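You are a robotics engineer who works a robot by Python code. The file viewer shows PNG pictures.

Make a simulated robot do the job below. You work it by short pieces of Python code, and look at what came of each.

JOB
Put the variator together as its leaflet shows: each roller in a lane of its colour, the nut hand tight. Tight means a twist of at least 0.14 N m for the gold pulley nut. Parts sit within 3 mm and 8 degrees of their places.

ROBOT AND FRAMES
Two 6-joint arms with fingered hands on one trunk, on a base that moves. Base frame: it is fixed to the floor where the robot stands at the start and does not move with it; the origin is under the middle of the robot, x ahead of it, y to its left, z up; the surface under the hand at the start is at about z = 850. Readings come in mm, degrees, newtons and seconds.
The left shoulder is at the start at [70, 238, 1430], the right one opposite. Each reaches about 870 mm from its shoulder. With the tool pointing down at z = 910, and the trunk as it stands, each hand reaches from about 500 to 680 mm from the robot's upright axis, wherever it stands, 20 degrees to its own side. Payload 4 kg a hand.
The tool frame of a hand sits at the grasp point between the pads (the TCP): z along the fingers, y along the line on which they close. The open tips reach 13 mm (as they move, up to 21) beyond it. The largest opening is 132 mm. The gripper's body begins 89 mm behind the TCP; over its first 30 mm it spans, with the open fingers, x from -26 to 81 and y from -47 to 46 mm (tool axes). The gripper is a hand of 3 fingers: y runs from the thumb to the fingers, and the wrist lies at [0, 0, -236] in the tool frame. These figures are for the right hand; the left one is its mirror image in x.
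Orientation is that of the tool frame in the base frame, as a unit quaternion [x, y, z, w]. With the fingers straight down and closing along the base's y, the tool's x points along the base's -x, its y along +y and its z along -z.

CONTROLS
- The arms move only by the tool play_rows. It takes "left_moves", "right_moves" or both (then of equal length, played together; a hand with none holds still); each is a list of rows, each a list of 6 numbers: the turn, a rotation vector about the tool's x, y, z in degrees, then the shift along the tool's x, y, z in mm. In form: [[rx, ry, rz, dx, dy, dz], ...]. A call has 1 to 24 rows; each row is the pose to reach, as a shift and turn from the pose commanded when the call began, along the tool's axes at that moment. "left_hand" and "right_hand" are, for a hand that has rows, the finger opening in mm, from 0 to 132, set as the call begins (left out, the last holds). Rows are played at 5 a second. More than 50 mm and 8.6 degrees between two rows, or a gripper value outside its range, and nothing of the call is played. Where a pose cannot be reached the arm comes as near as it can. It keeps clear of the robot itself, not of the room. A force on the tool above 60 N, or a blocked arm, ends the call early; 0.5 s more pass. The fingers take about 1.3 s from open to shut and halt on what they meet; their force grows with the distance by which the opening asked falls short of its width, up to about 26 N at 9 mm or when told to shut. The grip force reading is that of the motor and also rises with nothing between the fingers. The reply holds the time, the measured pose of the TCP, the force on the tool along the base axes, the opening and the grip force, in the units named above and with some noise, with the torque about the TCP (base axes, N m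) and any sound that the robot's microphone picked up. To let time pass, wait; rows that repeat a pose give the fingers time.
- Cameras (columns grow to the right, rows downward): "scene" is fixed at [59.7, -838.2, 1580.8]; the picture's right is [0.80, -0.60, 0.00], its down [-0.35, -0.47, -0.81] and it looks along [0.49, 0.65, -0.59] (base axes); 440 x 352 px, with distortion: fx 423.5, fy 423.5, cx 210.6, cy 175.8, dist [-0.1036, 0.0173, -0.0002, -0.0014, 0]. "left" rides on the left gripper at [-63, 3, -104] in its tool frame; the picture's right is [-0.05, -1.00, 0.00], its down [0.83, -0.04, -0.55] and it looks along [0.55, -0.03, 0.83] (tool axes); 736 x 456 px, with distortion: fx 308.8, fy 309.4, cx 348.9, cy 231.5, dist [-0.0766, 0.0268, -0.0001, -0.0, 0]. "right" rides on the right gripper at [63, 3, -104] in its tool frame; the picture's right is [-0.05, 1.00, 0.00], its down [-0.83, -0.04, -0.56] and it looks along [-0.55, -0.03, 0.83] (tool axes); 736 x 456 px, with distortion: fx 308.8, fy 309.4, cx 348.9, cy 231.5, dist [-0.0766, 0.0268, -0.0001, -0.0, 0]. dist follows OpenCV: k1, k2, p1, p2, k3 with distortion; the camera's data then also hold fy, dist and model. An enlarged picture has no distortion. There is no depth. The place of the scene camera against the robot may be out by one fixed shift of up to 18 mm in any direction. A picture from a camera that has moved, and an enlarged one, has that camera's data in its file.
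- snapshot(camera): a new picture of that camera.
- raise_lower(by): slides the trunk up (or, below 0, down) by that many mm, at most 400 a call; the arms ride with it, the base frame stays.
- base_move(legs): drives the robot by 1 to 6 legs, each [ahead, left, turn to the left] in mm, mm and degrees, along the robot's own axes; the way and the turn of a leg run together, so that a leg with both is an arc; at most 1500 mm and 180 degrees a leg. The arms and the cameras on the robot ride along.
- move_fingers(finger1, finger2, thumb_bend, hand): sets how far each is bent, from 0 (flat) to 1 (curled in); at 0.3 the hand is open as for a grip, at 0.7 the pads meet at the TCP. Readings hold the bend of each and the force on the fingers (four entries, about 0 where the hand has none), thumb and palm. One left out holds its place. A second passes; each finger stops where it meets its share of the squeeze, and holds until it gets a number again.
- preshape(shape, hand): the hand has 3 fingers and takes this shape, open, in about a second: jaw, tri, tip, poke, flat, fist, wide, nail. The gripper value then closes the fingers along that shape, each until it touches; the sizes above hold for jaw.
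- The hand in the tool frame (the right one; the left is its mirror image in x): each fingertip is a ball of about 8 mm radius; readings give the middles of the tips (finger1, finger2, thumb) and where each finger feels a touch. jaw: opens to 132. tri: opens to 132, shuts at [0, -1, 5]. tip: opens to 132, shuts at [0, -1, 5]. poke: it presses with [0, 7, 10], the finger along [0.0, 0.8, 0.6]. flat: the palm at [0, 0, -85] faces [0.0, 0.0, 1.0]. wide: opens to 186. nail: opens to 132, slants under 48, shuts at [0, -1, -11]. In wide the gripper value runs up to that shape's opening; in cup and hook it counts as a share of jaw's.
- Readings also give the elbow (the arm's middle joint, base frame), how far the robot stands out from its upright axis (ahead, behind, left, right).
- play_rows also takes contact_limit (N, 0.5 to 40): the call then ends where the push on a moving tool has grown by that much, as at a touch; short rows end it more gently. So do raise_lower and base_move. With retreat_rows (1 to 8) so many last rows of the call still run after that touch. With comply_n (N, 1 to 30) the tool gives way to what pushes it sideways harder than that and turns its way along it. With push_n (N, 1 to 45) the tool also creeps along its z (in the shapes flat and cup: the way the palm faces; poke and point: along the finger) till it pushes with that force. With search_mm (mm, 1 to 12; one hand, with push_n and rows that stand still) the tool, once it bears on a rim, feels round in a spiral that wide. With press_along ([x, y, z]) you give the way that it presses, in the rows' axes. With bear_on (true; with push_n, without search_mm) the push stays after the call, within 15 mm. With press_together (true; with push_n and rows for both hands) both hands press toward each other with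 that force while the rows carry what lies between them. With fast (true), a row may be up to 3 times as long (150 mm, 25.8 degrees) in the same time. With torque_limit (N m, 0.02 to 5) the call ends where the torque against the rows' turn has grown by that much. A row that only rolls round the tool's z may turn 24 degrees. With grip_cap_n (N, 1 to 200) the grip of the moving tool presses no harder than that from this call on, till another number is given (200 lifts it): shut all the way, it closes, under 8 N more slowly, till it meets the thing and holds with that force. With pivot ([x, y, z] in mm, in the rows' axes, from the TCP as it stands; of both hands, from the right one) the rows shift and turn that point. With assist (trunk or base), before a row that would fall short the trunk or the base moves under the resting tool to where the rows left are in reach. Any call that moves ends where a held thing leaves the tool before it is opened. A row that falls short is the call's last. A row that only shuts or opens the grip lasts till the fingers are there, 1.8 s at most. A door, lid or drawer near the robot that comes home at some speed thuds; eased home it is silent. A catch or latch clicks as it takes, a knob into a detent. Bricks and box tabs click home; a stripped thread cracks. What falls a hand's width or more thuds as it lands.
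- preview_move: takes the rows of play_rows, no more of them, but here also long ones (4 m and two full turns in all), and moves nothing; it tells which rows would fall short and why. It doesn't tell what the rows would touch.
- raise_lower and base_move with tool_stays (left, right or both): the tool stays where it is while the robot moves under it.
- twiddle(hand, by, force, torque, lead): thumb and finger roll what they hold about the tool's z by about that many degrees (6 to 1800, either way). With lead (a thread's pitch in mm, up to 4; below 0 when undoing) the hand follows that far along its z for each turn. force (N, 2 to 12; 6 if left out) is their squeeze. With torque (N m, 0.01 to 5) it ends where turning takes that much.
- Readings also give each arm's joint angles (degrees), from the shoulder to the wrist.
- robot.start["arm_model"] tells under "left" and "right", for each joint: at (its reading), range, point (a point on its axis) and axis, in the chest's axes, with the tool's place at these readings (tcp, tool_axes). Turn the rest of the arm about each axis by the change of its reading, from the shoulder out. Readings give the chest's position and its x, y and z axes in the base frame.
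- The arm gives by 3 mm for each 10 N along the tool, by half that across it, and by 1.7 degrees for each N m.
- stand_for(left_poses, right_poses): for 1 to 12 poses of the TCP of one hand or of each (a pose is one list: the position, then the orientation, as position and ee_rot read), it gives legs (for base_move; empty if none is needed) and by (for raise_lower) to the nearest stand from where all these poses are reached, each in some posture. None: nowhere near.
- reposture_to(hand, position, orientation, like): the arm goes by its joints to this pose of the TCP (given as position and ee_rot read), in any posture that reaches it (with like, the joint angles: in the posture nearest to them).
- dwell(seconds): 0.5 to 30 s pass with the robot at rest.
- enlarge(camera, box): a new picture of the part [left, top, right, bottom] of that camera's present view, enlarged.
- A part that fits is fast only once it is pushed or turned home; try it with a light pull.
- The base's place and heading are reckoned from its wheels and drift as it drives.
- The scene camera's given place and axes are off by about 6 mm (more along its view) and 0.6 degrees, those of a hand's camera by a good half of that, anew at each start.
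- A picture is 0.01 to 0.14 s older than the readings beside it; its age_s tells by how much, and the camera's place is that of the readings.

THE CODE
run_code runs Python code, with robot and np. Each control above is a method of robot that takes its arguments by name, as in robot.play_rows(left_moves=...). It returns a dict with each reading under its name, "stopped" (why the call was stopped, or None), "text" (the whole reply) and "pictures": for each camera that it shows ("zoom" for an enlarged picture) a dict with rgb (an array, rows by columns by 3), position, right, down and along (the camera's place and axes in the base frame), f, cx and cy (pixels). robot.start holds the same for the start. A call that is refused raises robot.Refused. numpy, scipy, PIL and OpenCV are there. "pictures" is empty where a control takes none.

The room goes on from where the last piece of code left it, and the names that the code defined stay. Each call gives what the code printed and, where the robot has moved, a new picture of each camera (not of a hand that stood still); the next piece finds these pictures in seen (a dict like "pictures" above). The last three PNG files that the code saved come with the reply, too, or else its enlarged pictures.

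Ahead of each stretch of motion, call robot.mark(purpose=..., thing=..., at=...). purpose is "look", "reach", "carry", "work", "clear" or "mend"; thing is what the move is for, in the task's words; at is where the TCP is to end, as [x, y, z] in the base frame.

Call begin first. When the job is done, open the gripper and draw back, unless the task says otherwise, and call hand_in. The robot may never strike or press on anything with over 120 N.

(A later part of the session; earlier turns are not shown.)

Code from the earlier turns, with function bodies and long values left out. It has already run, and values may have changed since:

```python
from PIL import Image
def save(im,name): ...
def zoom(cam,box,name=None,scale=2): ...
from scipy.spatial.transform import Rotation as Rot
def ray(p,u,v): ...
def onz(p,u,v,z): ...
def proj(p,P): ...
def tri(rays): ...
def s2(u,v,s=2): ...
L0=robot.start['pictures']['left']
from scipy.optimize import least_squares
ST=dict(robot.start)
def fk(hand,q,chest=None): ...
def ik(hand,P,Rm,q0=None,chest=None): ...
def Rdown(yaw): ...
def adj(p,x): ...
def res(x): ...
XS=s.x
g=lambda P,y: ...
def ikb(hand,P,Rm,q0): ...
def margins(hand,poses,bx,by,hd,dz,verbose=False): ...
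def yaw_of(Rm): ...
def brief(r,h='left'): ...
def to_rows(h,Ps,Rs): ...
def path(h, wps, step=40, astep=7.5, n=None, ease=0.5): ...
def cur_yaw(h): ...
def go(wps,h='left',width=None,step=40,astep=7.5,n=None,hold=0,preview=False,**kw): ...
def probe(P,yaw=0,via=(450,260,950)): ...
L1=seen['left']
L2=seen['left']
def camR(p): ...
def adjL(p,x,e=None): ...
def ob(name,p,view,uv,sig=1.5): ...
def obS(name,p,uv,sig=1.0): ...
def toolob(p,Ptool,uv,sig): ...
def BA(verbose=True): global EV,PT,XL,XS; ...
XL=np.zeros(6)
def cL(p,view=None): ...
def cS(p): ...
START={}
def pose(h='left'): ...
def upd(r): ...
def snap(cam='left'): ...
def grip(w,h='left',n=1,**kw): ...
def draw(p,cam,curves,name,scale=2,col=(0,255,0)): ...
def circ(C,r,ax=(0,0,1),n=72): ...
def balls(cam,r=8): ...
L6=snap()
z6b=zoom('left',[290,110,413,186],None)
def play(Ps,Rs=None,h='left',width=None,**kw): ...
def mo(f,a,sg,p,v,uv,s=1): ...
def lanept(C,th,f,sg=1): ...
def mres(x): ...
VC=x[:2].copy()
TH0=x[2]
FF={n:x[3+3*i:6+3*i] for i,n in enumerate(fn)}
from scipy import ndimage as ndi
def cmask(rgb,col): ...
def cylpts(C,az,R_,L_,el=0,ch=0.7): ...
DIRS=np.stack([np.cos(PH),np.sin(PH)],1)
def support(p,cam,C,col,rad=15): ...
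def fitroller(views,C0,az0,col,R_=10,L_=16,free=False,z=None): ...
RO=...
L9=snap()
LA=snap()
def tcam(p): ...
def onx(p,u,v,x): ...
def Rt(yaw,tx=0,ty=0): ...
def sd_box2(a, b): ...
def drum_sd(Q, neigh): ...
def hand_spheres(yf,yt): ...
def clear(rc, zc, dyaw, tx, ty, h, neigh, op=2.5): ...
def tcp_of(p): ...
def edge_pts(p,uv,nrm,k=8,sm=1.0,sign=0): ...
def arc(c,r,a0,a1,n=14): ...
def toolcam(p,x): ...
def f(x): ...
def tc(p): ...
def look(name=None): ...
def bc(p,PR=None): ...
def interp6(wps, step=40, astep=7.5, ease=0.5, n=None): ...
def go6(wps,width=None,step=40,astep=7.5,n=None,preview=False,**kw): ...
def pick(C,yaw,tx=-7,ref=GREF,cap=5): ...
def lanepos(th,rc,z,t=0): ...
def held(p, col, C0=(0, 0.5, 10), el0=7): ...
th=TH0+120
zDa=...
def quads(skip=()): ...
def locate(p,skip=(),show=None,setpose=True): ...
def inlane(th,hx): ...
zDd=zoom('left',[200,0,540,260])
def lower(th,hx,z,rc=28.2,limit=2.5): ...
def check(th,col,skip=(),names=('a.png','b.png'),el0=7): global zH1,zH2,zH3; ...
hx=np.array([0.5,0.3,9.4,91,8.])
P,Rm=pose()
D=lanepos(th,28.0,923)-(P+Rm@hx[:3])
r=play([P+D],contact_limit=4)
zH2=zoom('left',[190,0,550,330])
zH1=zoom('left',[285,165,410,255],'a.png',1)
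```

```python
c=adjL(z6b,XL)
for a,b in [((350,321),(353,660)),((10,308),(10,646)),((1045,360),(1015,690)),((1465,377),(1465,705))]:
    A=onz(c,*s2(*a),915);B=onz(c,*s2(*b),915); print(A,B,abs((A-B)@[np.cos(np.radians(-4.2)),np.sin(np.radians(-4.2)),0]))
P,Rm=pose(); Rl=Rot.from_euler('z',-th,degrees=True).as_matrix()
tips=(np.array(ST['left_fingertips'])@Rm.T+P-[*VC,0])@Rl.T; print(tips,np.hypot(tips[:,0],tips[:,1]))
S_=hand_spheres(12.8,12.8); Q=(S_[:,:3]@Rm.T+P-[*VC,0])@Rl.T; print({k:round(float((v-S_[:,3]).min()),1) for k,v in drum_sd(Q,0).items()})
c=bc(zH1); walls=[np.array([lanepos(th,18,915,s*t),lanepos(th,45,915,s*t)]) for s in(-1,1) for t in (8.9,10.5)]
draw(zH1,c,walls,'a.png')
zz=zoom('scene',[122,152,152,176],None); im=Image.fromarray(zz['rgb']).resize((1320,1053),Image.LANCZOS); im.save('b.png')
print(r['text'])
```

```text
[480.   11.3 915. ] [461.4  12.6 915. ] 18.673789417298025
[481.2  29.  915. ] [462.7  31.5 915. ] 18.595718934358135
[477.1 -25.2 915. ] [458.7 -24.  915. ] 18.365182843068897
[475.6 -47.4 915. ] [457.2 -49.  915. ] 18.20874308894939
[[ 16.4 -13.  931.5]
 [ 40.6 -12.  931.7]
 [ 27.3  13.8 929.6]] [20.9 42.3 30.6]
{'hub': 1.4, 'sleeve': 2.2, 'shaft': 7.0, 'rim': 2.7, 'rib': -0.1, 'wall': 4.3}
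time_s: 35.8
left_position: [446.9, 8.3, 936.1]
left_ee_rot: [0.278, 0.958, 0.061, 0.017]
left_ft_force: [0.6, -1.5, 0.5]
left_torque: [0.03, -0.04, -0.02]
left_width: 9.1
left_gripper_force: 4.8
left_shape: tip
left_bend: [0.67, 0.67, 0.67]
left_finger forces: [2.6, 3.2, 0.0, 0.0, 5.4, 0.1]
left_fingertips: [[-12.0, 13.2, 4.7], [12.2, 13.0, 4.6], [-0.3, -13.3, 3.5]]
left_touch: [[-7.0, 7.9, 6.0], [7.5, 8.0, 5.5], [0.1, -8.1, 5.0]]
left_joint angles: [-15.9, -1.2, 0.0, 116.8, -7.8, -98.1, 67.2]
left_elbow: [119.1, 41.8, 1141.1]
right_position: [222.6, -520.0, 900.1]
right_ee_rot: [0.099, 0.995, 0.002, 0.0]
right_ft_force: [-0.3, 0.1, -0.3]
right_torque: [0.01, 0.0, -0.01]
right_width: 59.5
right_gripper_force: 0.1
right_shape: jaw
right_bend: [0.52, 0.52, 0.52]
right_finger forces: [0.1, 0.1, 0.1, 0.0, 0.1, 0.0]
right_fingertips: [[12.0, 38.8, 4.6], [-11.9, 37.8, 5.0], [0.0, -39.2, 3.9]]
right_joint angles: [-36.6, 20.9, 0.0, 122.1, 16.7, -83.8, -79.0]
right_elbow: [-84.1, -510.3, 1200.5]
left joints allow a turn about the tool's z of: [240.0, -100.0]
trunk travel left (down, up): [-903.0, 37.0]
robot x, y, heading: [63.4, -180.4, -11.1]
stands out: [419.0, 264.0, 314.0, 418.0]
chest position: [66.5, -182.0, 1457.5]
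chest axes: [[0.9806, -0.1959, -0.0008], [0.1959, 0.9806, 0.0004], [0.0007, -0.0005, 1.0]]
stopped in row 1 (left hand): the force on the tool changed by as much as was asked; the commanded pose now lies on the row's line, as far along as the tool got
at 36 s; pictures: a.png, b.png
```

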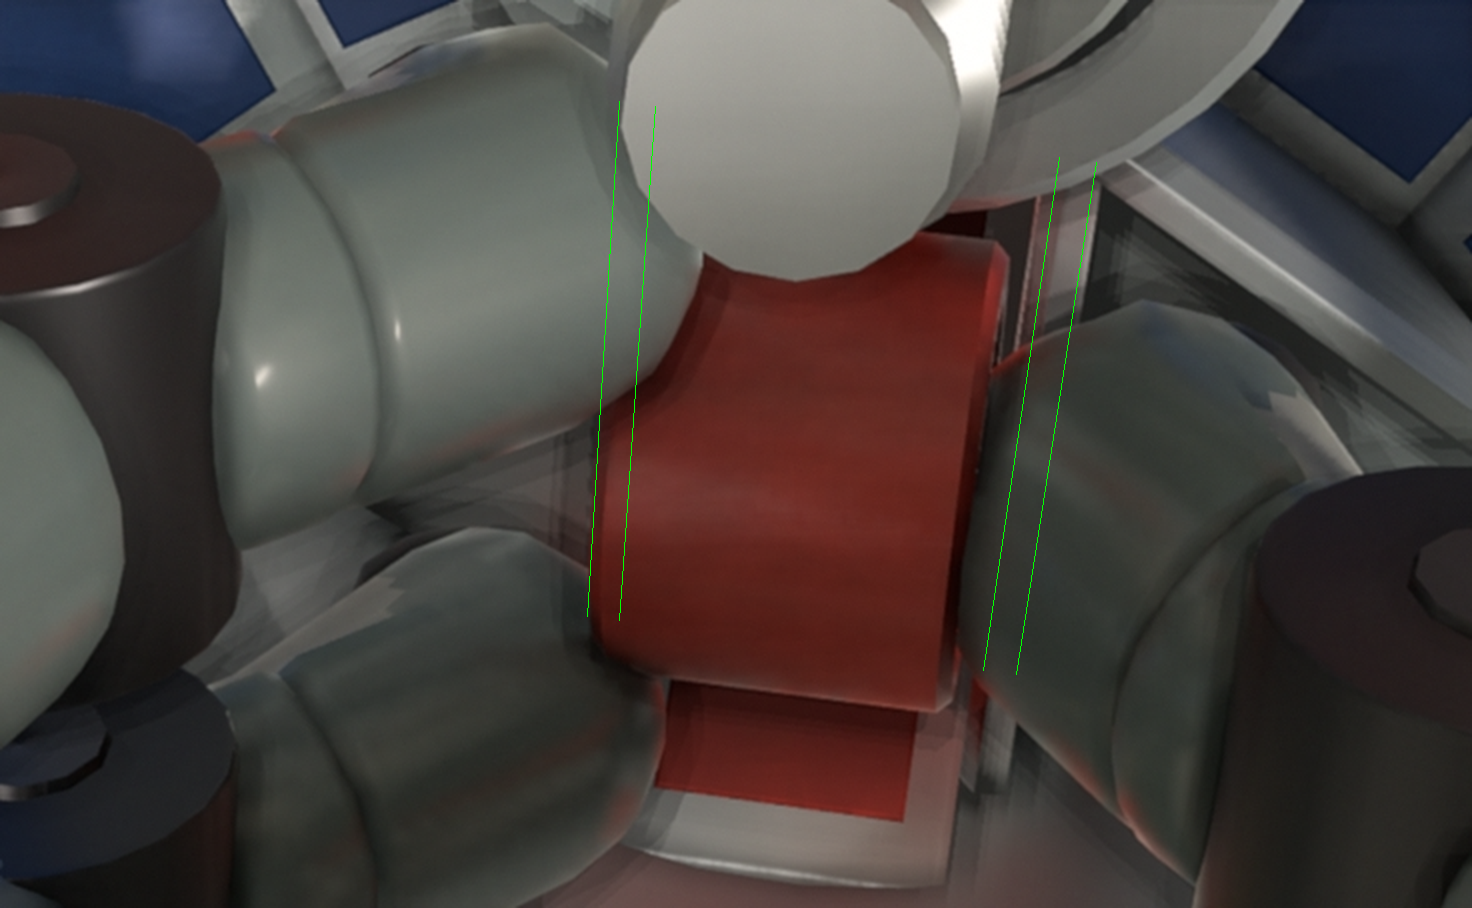

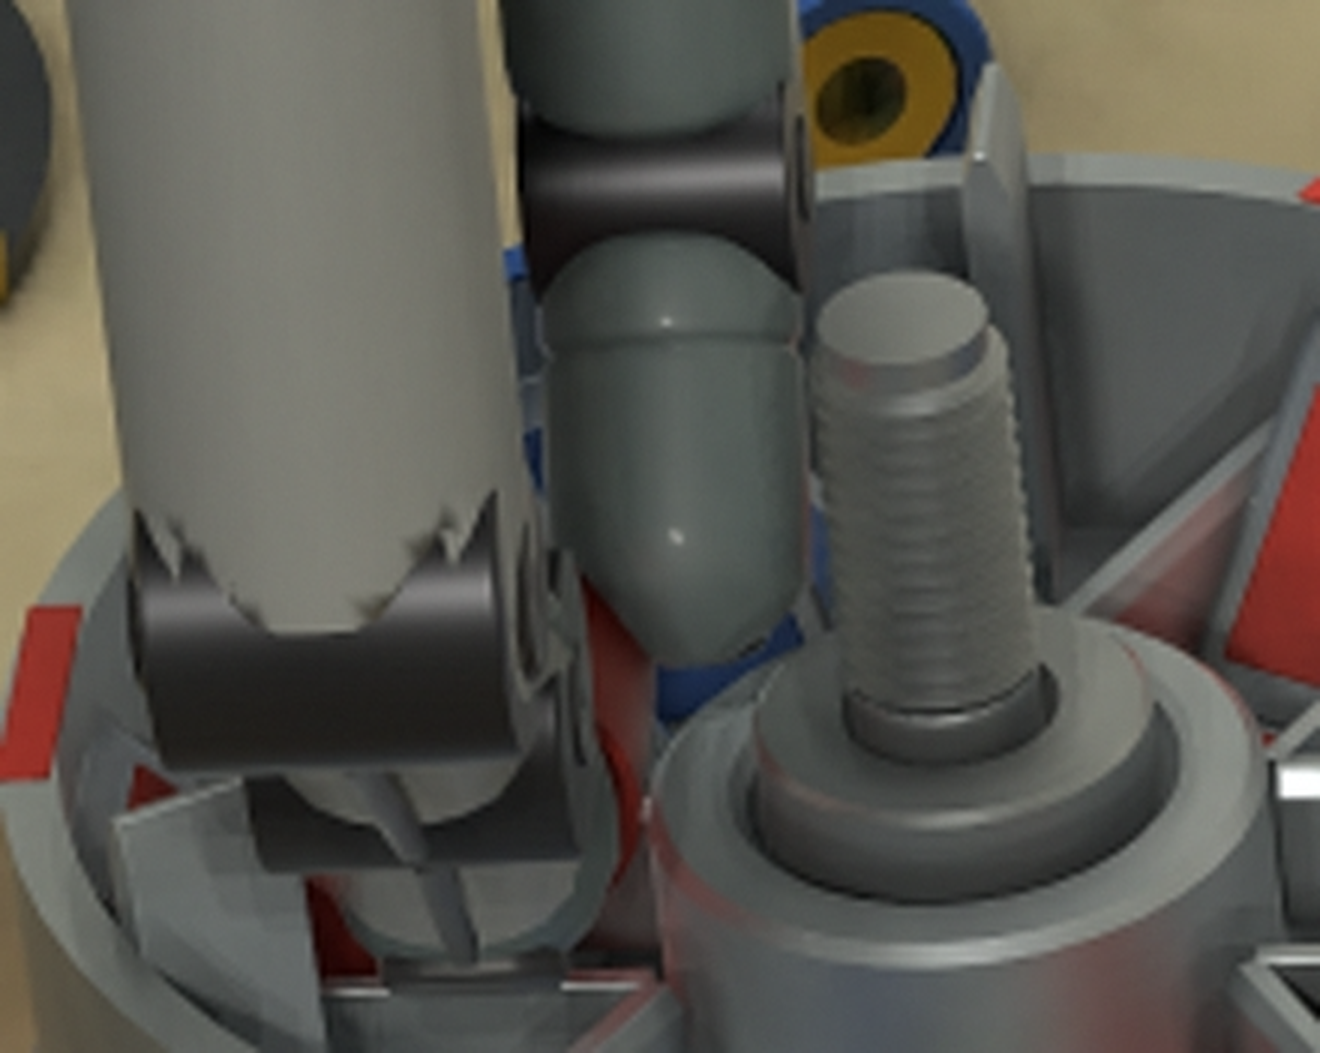

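```python
robot.mark(purpose="clear",thing="red roller",at=pose()[0].tolist())
r=grip(16)
look(); zH1=zoom('left',[270,140,430,260],'a.png',1); zz=zoom('scene',[112,140,172,185],'b.png')
```

```text
t 37.4 stop None P [446.8   8.4 935.7] yaw -32.4 z [0.068, 0.105, -0.992] F [0.2, -0.2, -0.5] T [0.0, -0.01, 0.02] w 15.4 gf 0.1 q [-15.9, -1.1, 0.0, 116.7, -7.8, -98.0, 67.3]
  > left joints allow a turn about the tool's z of: [240.0, -100.0]
[[-12.0, 15.3, 4.8], [12.2, 16.1, 5.7], [0.6, -17.9, 3.2]] [0.0, 0.1, 0.0, 0.1, 0.4, 0.1] [None, None, [7.7, -20.8, -1.8]]
at 37 s; pictures: scene, left, a.png, b.png
```

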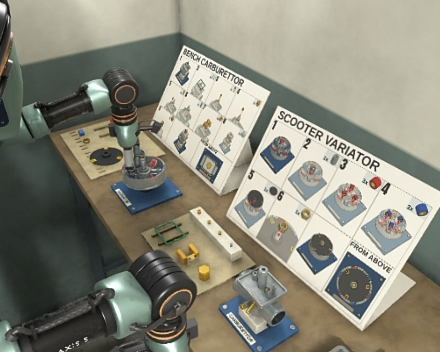

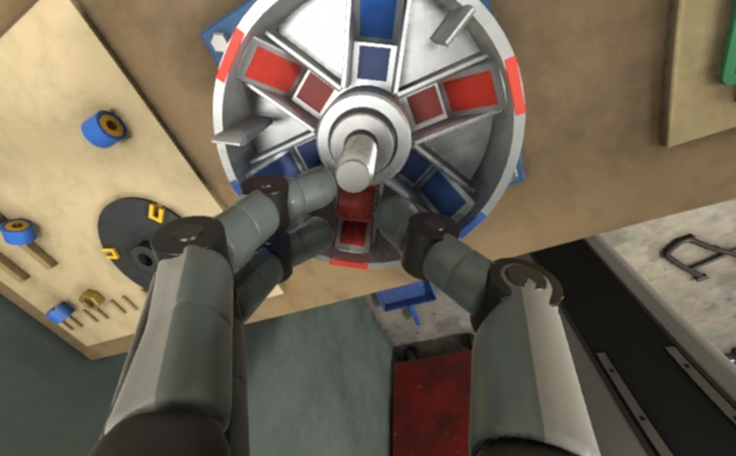

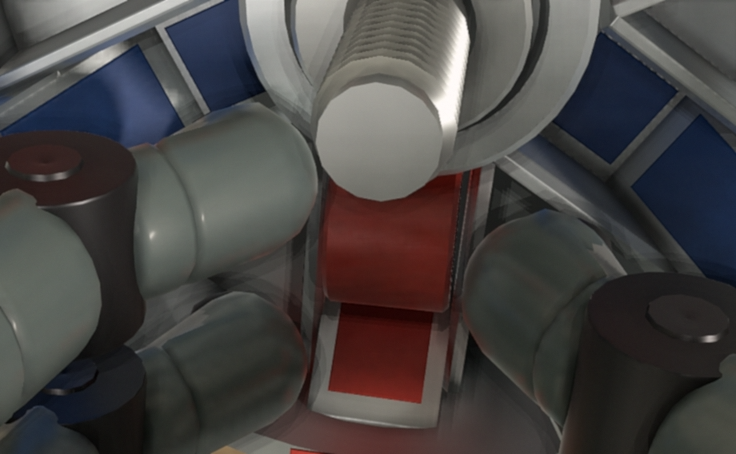

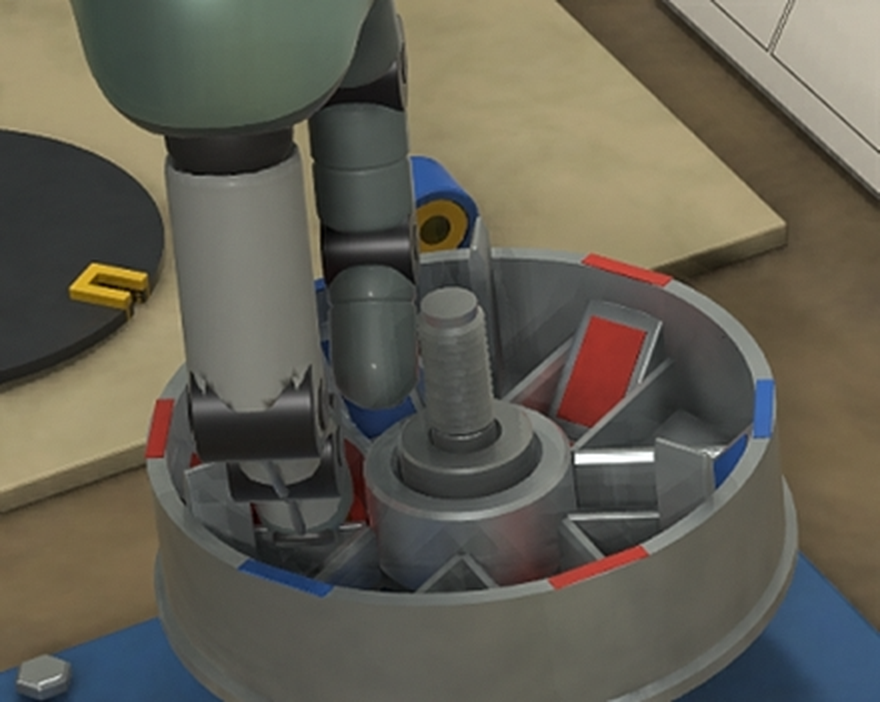

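```python
for nm,p,pts in [('L0',L0,[(287,10),(285,150),(283,290)]),('L1',L1,[(245,152),(265,230),(284,310)]),('L2',L2,[(272,305),(273,330)]),('L6',L6,[(243,258),(250,325)]),('L9',L9,[(250,272),(264,328)])]:
    print(nm,[onz(cL(p),u,v,0)[:2] for u,v in pts])
print('table edge',[onz(cL(L2),u,v,850)[:2] for u,v in [(0,52),(110,288)]],[onz(cL(LA),u,v,850)[:2] for u,v in [(0,168),(130,283),(298,421)]])
zW=zoom('scene',[60,30,160,110],'a.png')
im=Image.fromarray(np.hstack([L1['rgb'][100:400,150:400],L6['rgb'][150:450,150:400],L9['rgb'][150:450,150:400]])).resize((1500,600),Image.LANCZOS); im.save('b.png')
c=cS(zW); pts=fk('left',ST['left_joint angles'])[2]; print(pts[5],(proj(c,pts[5])+.5)*2, c['f']*2/((pts[5]-c['position'])@c['along']))
```

```text
L0 [array([346.8, 488.6]), array([-83. , 516.5]), array([-787.3,  570.2])]
L1 [array([ 91.2, 501.2]), array([-260.1,  528.3]), array([-765.8,  580.1])]
L2 [array([-586.,  552.]), array([-785.3,  565.9])]
L6 [array([-330. ,  502.3]), array([-794.7,  568.3])]
L9 [array([-384.6,  552.7]), array([-789.8,  576.8])]
table edge [array([592.4, 457.1]), array([362.8, 468.8])] [array([682.9, 449.9]), array([588.1, 455.7]), array([367.9, 462.2])]
[ 429.6  -17.5 1172.1] [[531.5 502.5]] 3.797891234232925
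at 37 s; pictures: a.png, b.png
```

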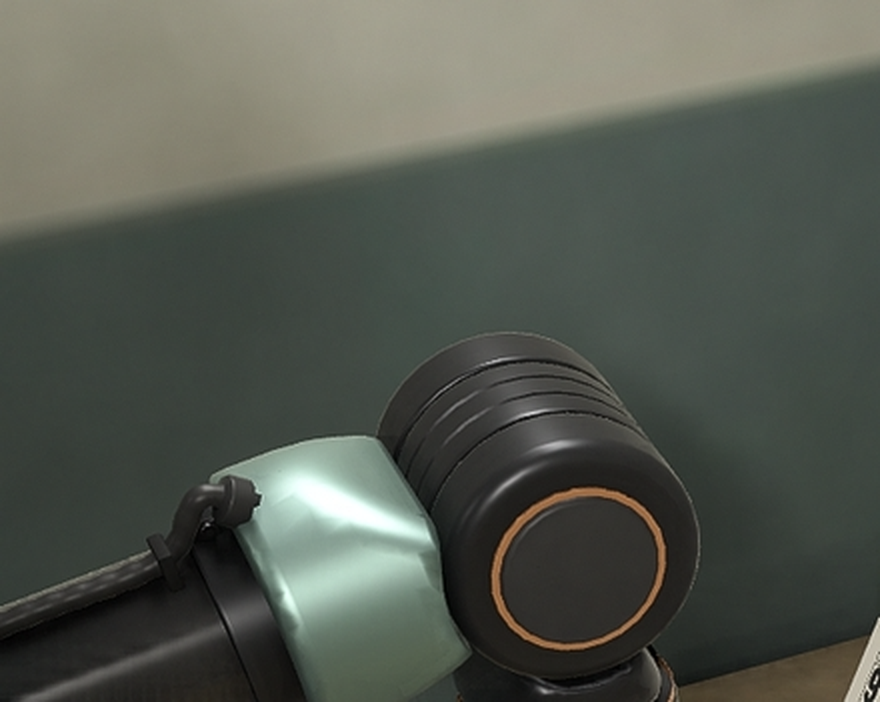

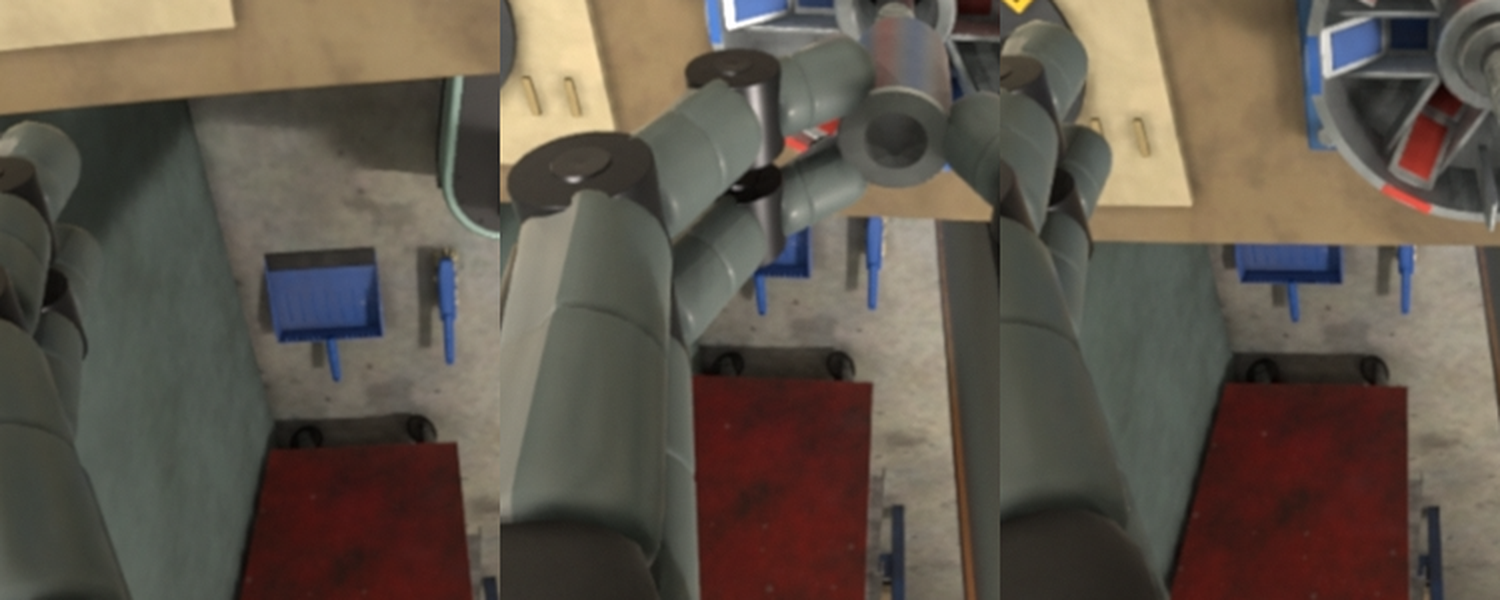

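```python
C,az=RO['red1']; yaw=az-270; o=(yaw,-3,0)
look(); P,Rm=pose()
def ikq(P,o):
    q,e,pts=ik('left',np.array(P,float),Rt(*o),[10,35,0,50,35,-70,85+o[0]]); return q,round(e,1),pts[3],pts[5]
print(ikq([C[0],C[1],877],o)); print(ikq([C[0],C[1],877],(yaw,0,0))); print(ikq([C[0],C[1],877],(yaw,-3,4)),ikq([C[0],C[1],877],(yaw,-3,-4)))
T=np.array([C[0],C[1]+0.5,899.])
wp=[(P+[0.5,0,14],(-32.4,-7,0)),((449,16,972),(-38,-6,0)),((505,200,962),(-115,-3,0)),((560,360,922),(-176,-3,0)),(T,o)]
go6(wp,preview=True,astep=8.3); go6(wp+[(T-[0,0,23],o)],preview=True,astep=8.3)
```

```text
(array([  31.2,   43.5,    0. ,   16.1,   43.9,  -65.1, -131.6]), np.float64(0.0), array([ 365.1,  224.2, 1275.5]), array([ 571. ,  401.8, 1113. ]))
(array([  22.4,   43.8,    0. ,   29.3,   44.2,  -66.9, -123.7]), np.float64(0.0), array([ 336. ,  231.5, 1256.7]), array([ 570.1,  389.5, 1113.3]))
(array([  19.2,   45.5,    0. ,   30.8,   52.5,  -65. , -126.6]), np.float64(0.0), array([ 323.9,  240.6, 1256.7]), array([ 554.5,  402.9, 1112.4])) (array([  36.1,   42.5,    0. ,   10.8,   37.9,  -65.9, -131.5]), np.float64(7.6), array([ 381.3,  217. , 1285.9]), array([ 581. ,  394.9, 1116. ]))
20 every row is in reach
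21 every row is in reach
at 37 s; pictures: scene
```

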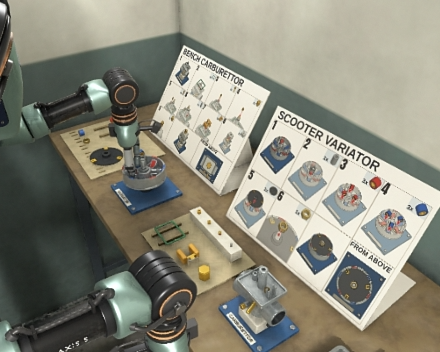

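```python
o=(yaw,-3,2); wp[-1]=(T,o); wp[-2]=((560,360,922),(-176,-3,1.5))
robot.mark(purpose="reach",thing="red roller",at=[C[0],C[1],878])
r=go6(wp,astep=8.3)
LB=look(); zEa=zoom('left',[260,120,450,260],'a.png',1); zEs=zoom('scene',[90,100,150,145],'b.png'); zEd=zoom('scene',[112,140,172,185],'c.png')
x,e=fitroller([(zEa,bc(zEa))],C,az,'red',9.85,15,z=866); print(x,e,pose()[0])
```

```text
t 41.8 stop None P [574.2 390.3 898. ] yaw 176.2 z [0.028, -0.061, -0.998] F [0.1, -0.2, 0.0] T [0.04, 0.04, 0.0] w 14.5 gf 0.0 q [16.9, 47.5, 0.0, 37.8, 52.4, -70.8, -121.9]
  > left joints allow a turn about the tool's z of: [50.0, -290.0]
[569.4 386.4  86.4 866.1   9.8  15. ] 0.08754051834584645 [573.  389.8 898. ]
at 42 s; pictures: scene, left, a.png, b.png, c.png
```

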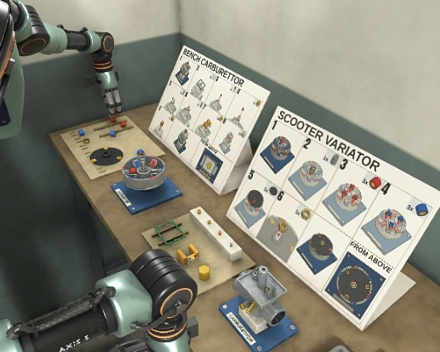

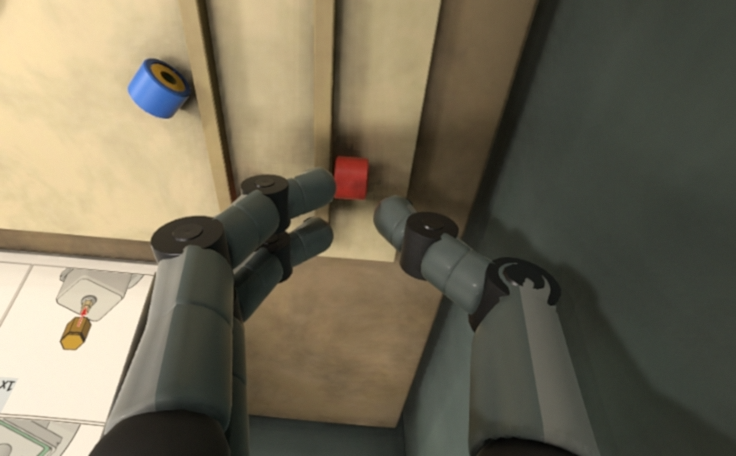

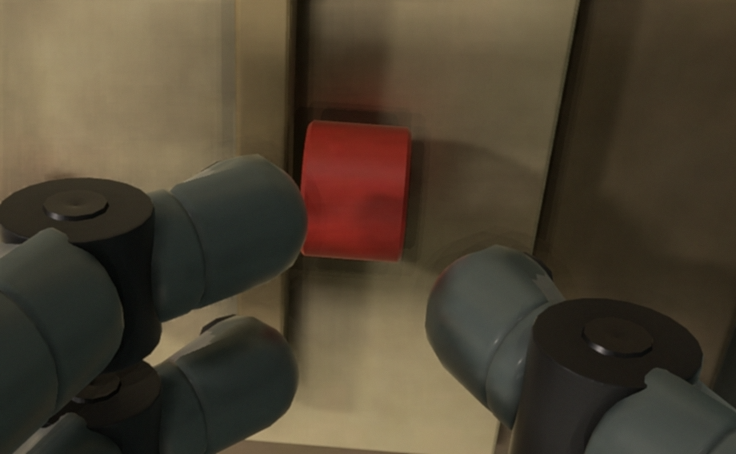

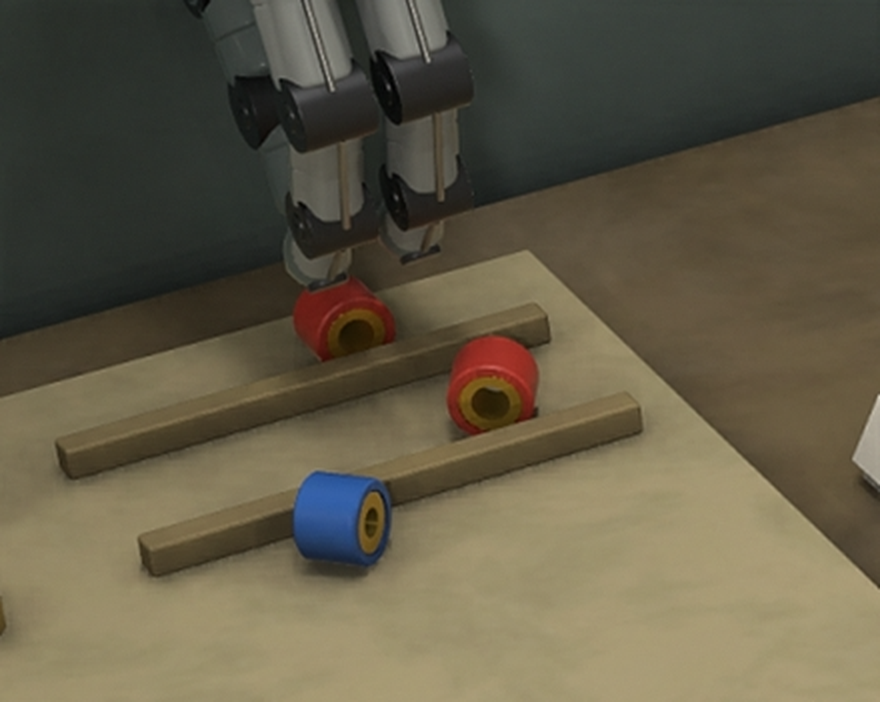

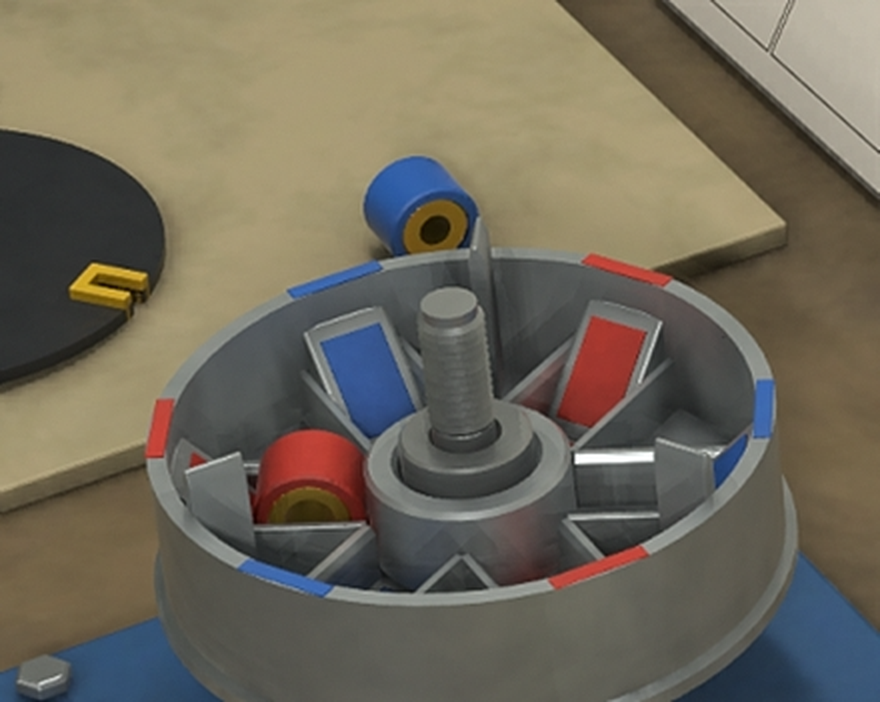

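```python
P,Rm=pose(); c=cS(zEs); print(ST['left_fingertips'])
xs,e=fitroller([(zEs,c)],[569.4,387,866],86.4,'red',9.85,15,z=866); print('scene',xs,e)
for uv in [(328,290),(422,261)]:
    o_,d=ray(c,*s2(*uv)); o_=Rm.T@(o_-P+[x[0]-xs[0],x[1]-xs[1],0]); d=Rm.T@d
    print([o_+d*(y-o_[1])/d[1] for y in (14,17,20)])
zz=zoom('scene',[106,110,126,126]); c=cS(zz); draw(zz,c,balls(c),'a.png')
c=bc(zEa); print('rail',[onz(c,u,v,863.7) for u,v in [(243,5),(295,5),(237,140),(287,150)]])
```

```text
[[-12.0, 15.3, 4.8], [12.2, 16.1, 5.7], [-0.2, -17.5, 3.3]]
scene [570.1 389.   87.9 866.    9.8  15. ] 0.24050458067913033
[array([-10.2,  14. ,  16.9]), array([-11.2,  17. ,  15.4]), array([-12.1,  20. ,  14. ])]
[array([13.5, 14. , 17. ]), array([12.5, 17. , 15.5]), array([11.6, 20. , 14.1])]
rail [array([542.8, 371.2, 863.7]), array([542.8, 378.4, 863.7]), array([562.5, 368.8, 863.7]), array([564. , 376.2, 863.7])]
at 42 s; pictures: a.png
```

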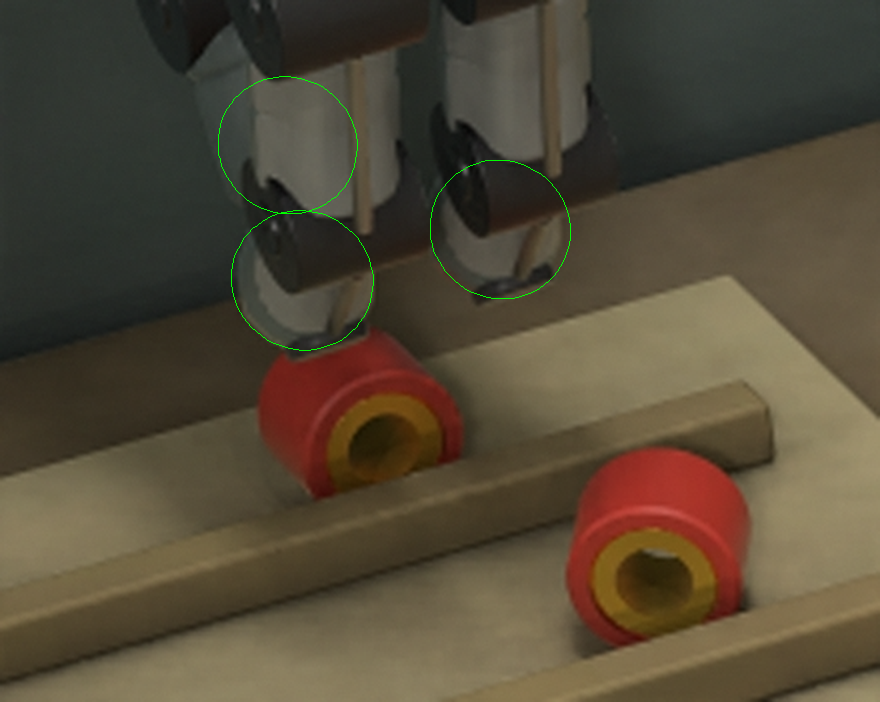

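```python
def pick2(C,o,ref,width,col,limit=3):
    global zP1
    T=np.array(C)-Rt(*o)@np.array(ref); P=pose()[0]
    r=go6([(np.r_[T[:2],T[2]+(P[2]-T[2])*.65],o),(T,o)],step=7,astep=4,width=width,contact_limit=limit)
    look(); zP1=zoom('left',[285,165,410,255],'a.png',1)
    x,e=fitroller([(zP1,bc(zP1))],C,o[0]+90,col,9.85,15,z=866); P,Rm=pose(); inT=Rm.T@(np.array([x[0],x[1],866])-P); print(x,round(e,2),'in tool',inT,ST.get('left_touch'))
    return r,inT
C=np.array([x[0],x[1],866]); o=(x[2]-270,-3,1.5)
robot.mark(purpose="reach",thing="red roller",at=(C+[0,0,11]).tolist())
r,inT=pick2(C,o,[0,2.0,11],24,'red')
if abs(inT[0])<2 and abs(inT[1]-1.5)<2.5 and inT[2]<12.5:
    r=grip(0,grip_cap_n=5)
    look(); zCa=zoom('left',[285,165,410,255],'b.png',1); zCs=zoom('scene',[100,105,136,134],'c.png'); print(held(zCa,'red',(0,.3,11),3))
```

```text
t 43.2 stop None P [565.7 391.1 877.8] yaw 176.3 z [0.02, -0.051, -0.999] F [0.7, 0.2, 1.6] T [-0.02, 0.0, 0.01] w 22.5 gf 0.1 q [20.0, 45.4, 0.0, 31.1, 49.9, -67.5, -125.2]
  > left joints allow a turn about the tool's z of: [40.0, -290.0]
[568.8 387.5 -93.8 866.    9.8  15. ] 0.07 in tool [ 2.7  2.8 11.9] [[-15.7, 18.8, 13.8], None, None]
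at 43 s; pictures: scene, left, a.png
```

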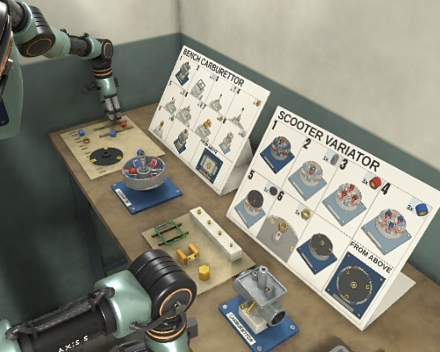

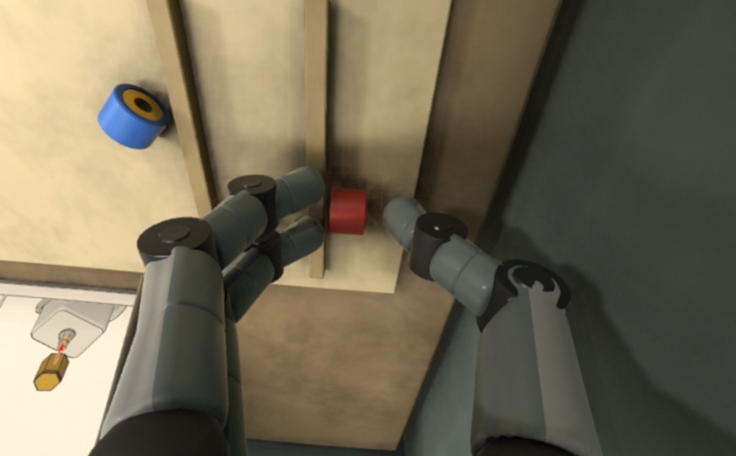

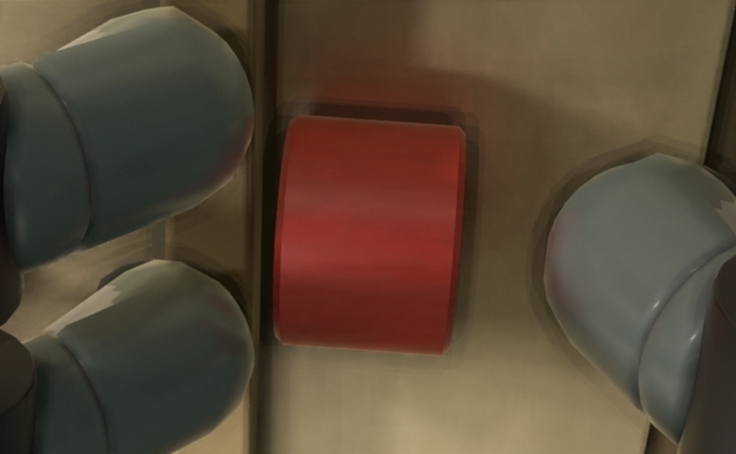

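```python
def toolmove(d,rot=(0,0,0),**kw):
    r=upd(robot.play_rows(left_moves=[[*map(float,rot),*map(float,d)]],**kw)); brief(r); return r
r=toolmove([2.4,0.8,-0.3])
look(); zP1=zoom('left',[285,165,410,255])
x,e=fitroller([(zP1,bc(zP1))],C,86,'red',9.85,15,z=866); P,Rm=pose(); inT=Rm.T@(np.array([x[0],x[1],866])-P); print(inT,ST.get('left_touch'))
if abs(inT[0])<1.6:
    r=grip(0,grip_cap_n=5)
    look(); zCa=zoom('left',[285,165,410,255],'b.png',1); zCs=zoom('scene',[100,105,136,134],'c.png'); print(held(zCa,'red',(0,.3,11.5),3))
```

```text
t 43.7 stop None P [568.8 390.4 878.3] yaw 176.2 z [0.02, -0.051, -0.999] F [-1.4, 0.1, 1.5] T [-0.06, 0.02, -0.01] w 22.5 gf 0.1 q [21.0, 45.1, 0.0, 30.2, 49.2, -67.6, -125.5]
  > left joints allow a turn about the tool's z of: [40.0, -290.0]
[ 0.4  2.3 11.8] [[-15.8, 19.4, 13.5], None, None]
t 44.8 stop None P [569.1 390.1 878.6] yaw 176.3 z [0.02, -0.049, -0.999] F [0.0, 0.2, 1.6] T [-0.07, 0.06, 0.01] w 8.8 gf 4.9 q [20.9, 45.2, 0.0, 30.3, 49.3, -67.6, -125.4]
  > left joints allow a turn about the tool's z of: [40.0, -290.0]
[[-11.5, 13.9, 4.9], [11.8, 13.5, 5.3], [0.2, -13.3, 4.3]] [3.6, 2.6, 0.0, 0.0, 5.0, 0.0] [[-12.4, 11.0, 10.7], [7.9, 7.8, 7.3], [0.8, -5.8, 5.1]]
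(array([ 2.5,  0.8, 16.1, 98.1, -1. ]), 0.164143998039181)
at 45 s; pictures: scene, left, b.png, c.png
```

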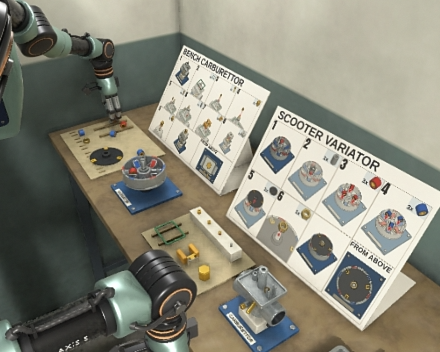

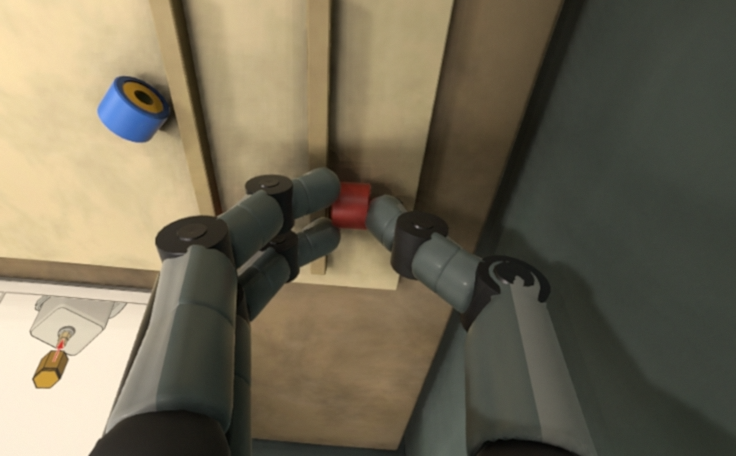

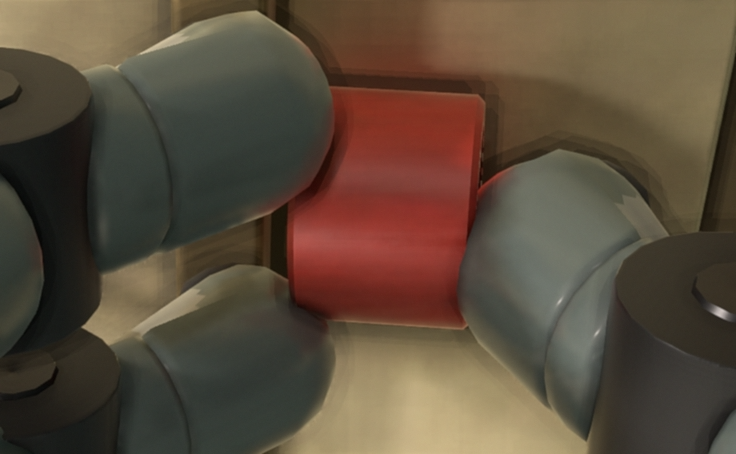

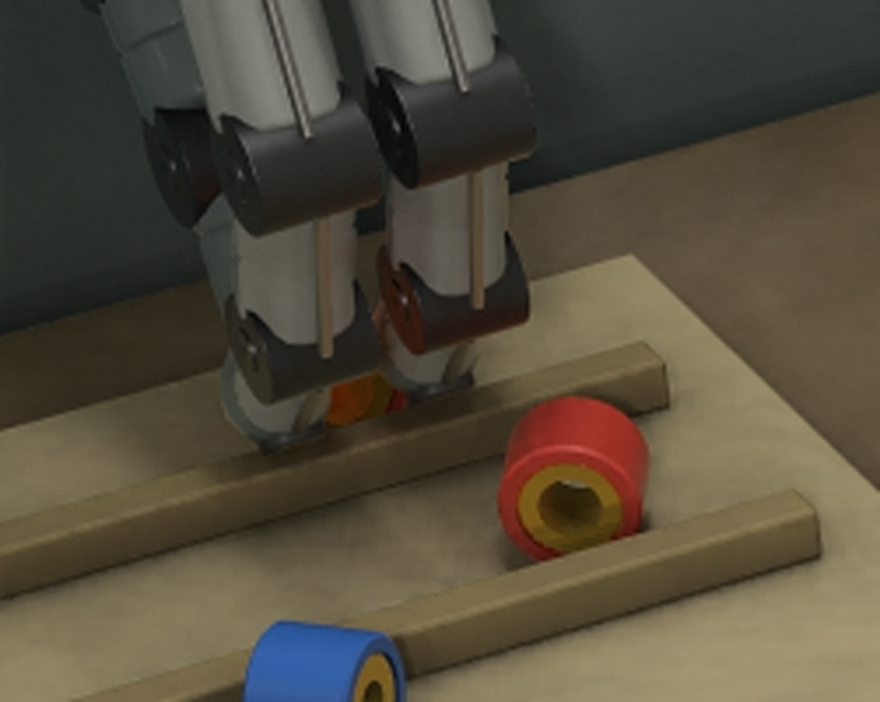

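```python
robot.mark(purpose="carry",thing="red roller",at=(lanepos(TH0,28.2,935)).tolist())
P,Rm=pose(); r=play([P+[0,0,4],P+[0,0,10]]); print(ST['left_finger forces'],ST.get('left_touch'),ST['left_fingertips'])
look(); zCa=zoom('left',[285,165,410,255],'a.png',1); zCs=zoom('scene',[100,105,136,134],'b.png')
def held(p,col,C0=(0,0.5,10),el0=7):
    cam=tc(p); h=support(p,cam,np.array(C0,float),col); sc=cam['f']/((np.array(C0)-cam['position'])@cam['along'])
    def f(x): return np.r_[((proj(cam,np.vstack(cylpts(x[:3],x[3],9.85,15,x[4])))@DIRS.T).max(0)-h)/sc,(x[0]-C0[0])*.6,(x[2]-C0[2])*.15,(x[4]-el0)*.04]
    s=least_squares(f,[*C0,90,el0],loss=lambda z:np.array([np.r_[np.log1p(z[:36]),z[36:]],np.r_[1/(1+z[:36]),np.ones(3)],np.r_[-1/(1+z[:36])**2,np.zeros(3)]]),f_scale=0.15); return s.x,float(np.median(np.abs(s.fun)))
hx,e=held(zCa,'red',(0,.3,12),3); print(hx,e); draw(zCa,tc(zCa),cylpts(hx[:3],hx[3],9.85,15,hx[4]),'a.png',1)
```

```text
t 46.5 stop None P [568.  387.8 888.7] yaw 176.3 z [0.02, -0.049, -0.999] F [-0.3, -0.4, 0.1] T [0.0, -0.05, 0.02] w 5.1 gf 4.8 q [17.2, 46.5, 0.0, 36.5, 51.0, -69.7, -122.1]
  > left joints allow a turn about the tool's z of: [50.0, -290.0]
[0.1, 2.2, 0.0, 0.0, 2.2, 0.0] [None, [6.0, 9.9, 14.1], [1.8, -1.9, 6.8]] [[-12.0, 10.1, 4.6], [11.6, 10.1, 6.3], [-0.2, -7.2, 3.1]]
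[ -0.2   0.8  14.  101.7  -2.9] 1.0008104049190225
at 46 s; pictures: scene, left, b.png, a.png
```

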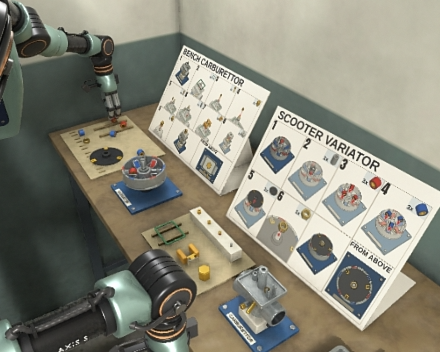

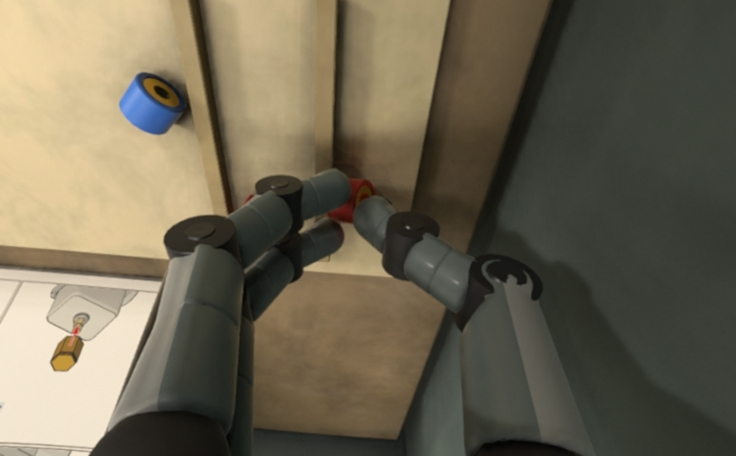

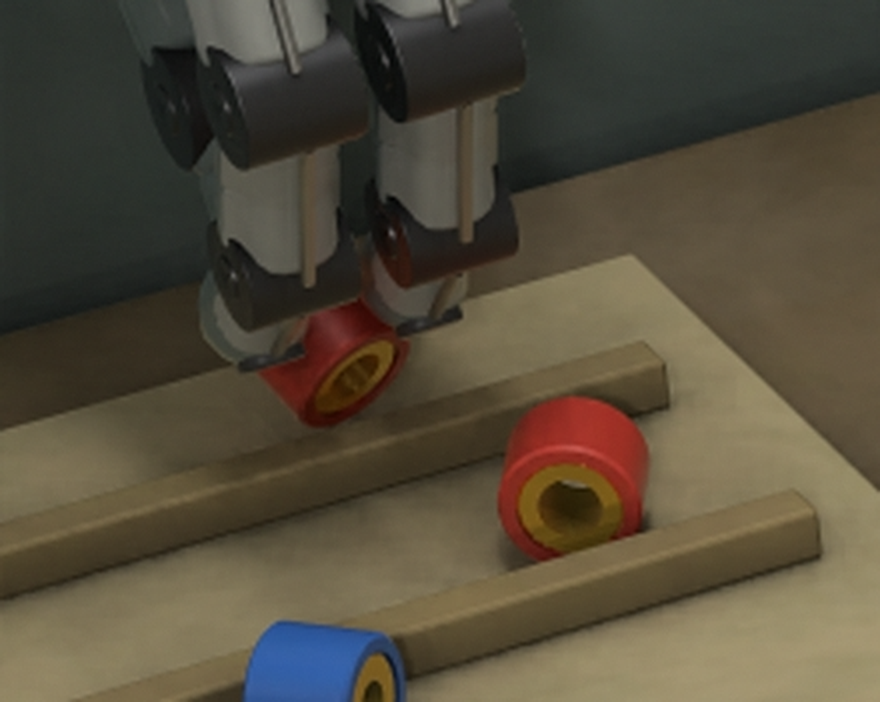

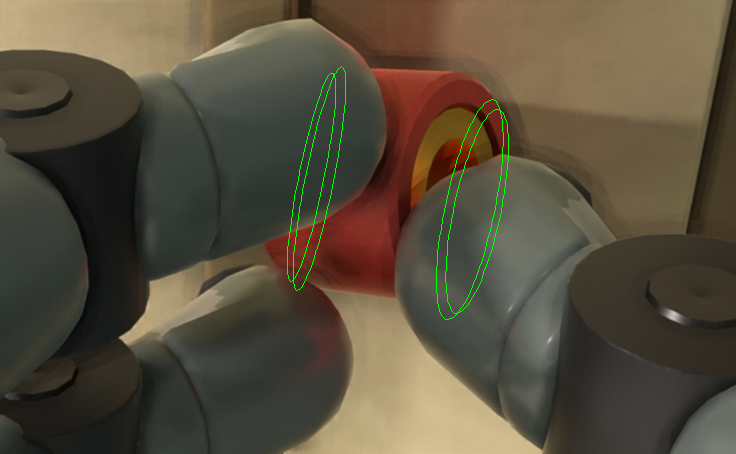

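```python
P,Rm=pose(); cl=bc(zCa); cs=adj(zCs,XS+np.r_[-0.7,-2.0,0,0,0,0])
def axv(az,el): az,el=np.radians([az,el]); return np.array([np.cos(az)*np.cos(el),np.sin(az)*np.cos(el),np.sin(el)])
def dist_to(cam,curves,uv):
    U=np.vstack([proj(cam,c) for c in curves]); return np.min(np.linalg.norm(U-np.array(uv),axis=1))
Lface=[(455,83),(425,105),(404,155),(399,200),(492,100)]; Lbrass=[(468,103),(435,125),(413,170),(411,205),(494,120)]; Lsil=[(385,69),(440,72),(335,293),(390,297)]
Sface=[s2(*u) for u in [(304,408),(312,424),(345,420),(385,388),(408,347),(392,331),(355,343),(320,375)]]
def f(x):
    C=x[:3];a=axv(x[3],x[4]); r=[]
    r+=[dist_to(cl,[circ(C+a*7.5,9.2,a,720)],u)/14 for u in Lface]+[dist_to(cl,[circ(C+a*7.5,7.3,a,720)],u)/14 for u in Lbrass]
    r+=[dist_to(cs,[circ(C-a*7.5,9.5,a,720)],u)/3.7 for u in Sface]+list((proj(cs,C-a*7.3)[0]-s2(357,376))/3.7)
    for u in Lsil:
        o_,d=ray(cl,*u); n=np.cross(d,a); r.append(abs((C-o_)@n/np.linalg.norm(n))-9.85)
    return np.array(r)
s=least_squares(f,[568,385,873,100,30],diff_step=1e-4); print(s.x,np.round(s.fun,1)); xr=s.x
cur=cylpts(xr[:3],xr[3],9.85,15,xr[4]); print('lowest',np.vstack(cur)[np.argmin(np.vstack(cur)[:,2])],'TCP',P)
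draw(zCa,cl,cur,'a.png',1); draw(zCs,cs,cur,'b.png',2)
```

```text
[569.1 386.4 871.5 104.9  28.5] [ 0.   0.   0.   0.1  0.   0.1  0.2  0.1  0.2  0.5  0.   0.3  0.1  0.1  0.   0.3  0.1  0.2 -0.3  0.2  0.4  0.2  0.3  0.1]
lowest [569.8 385.2 859.6] TCP [568.4 388.5 888.5]
at 46 s; pictures: a.png, b.png
```

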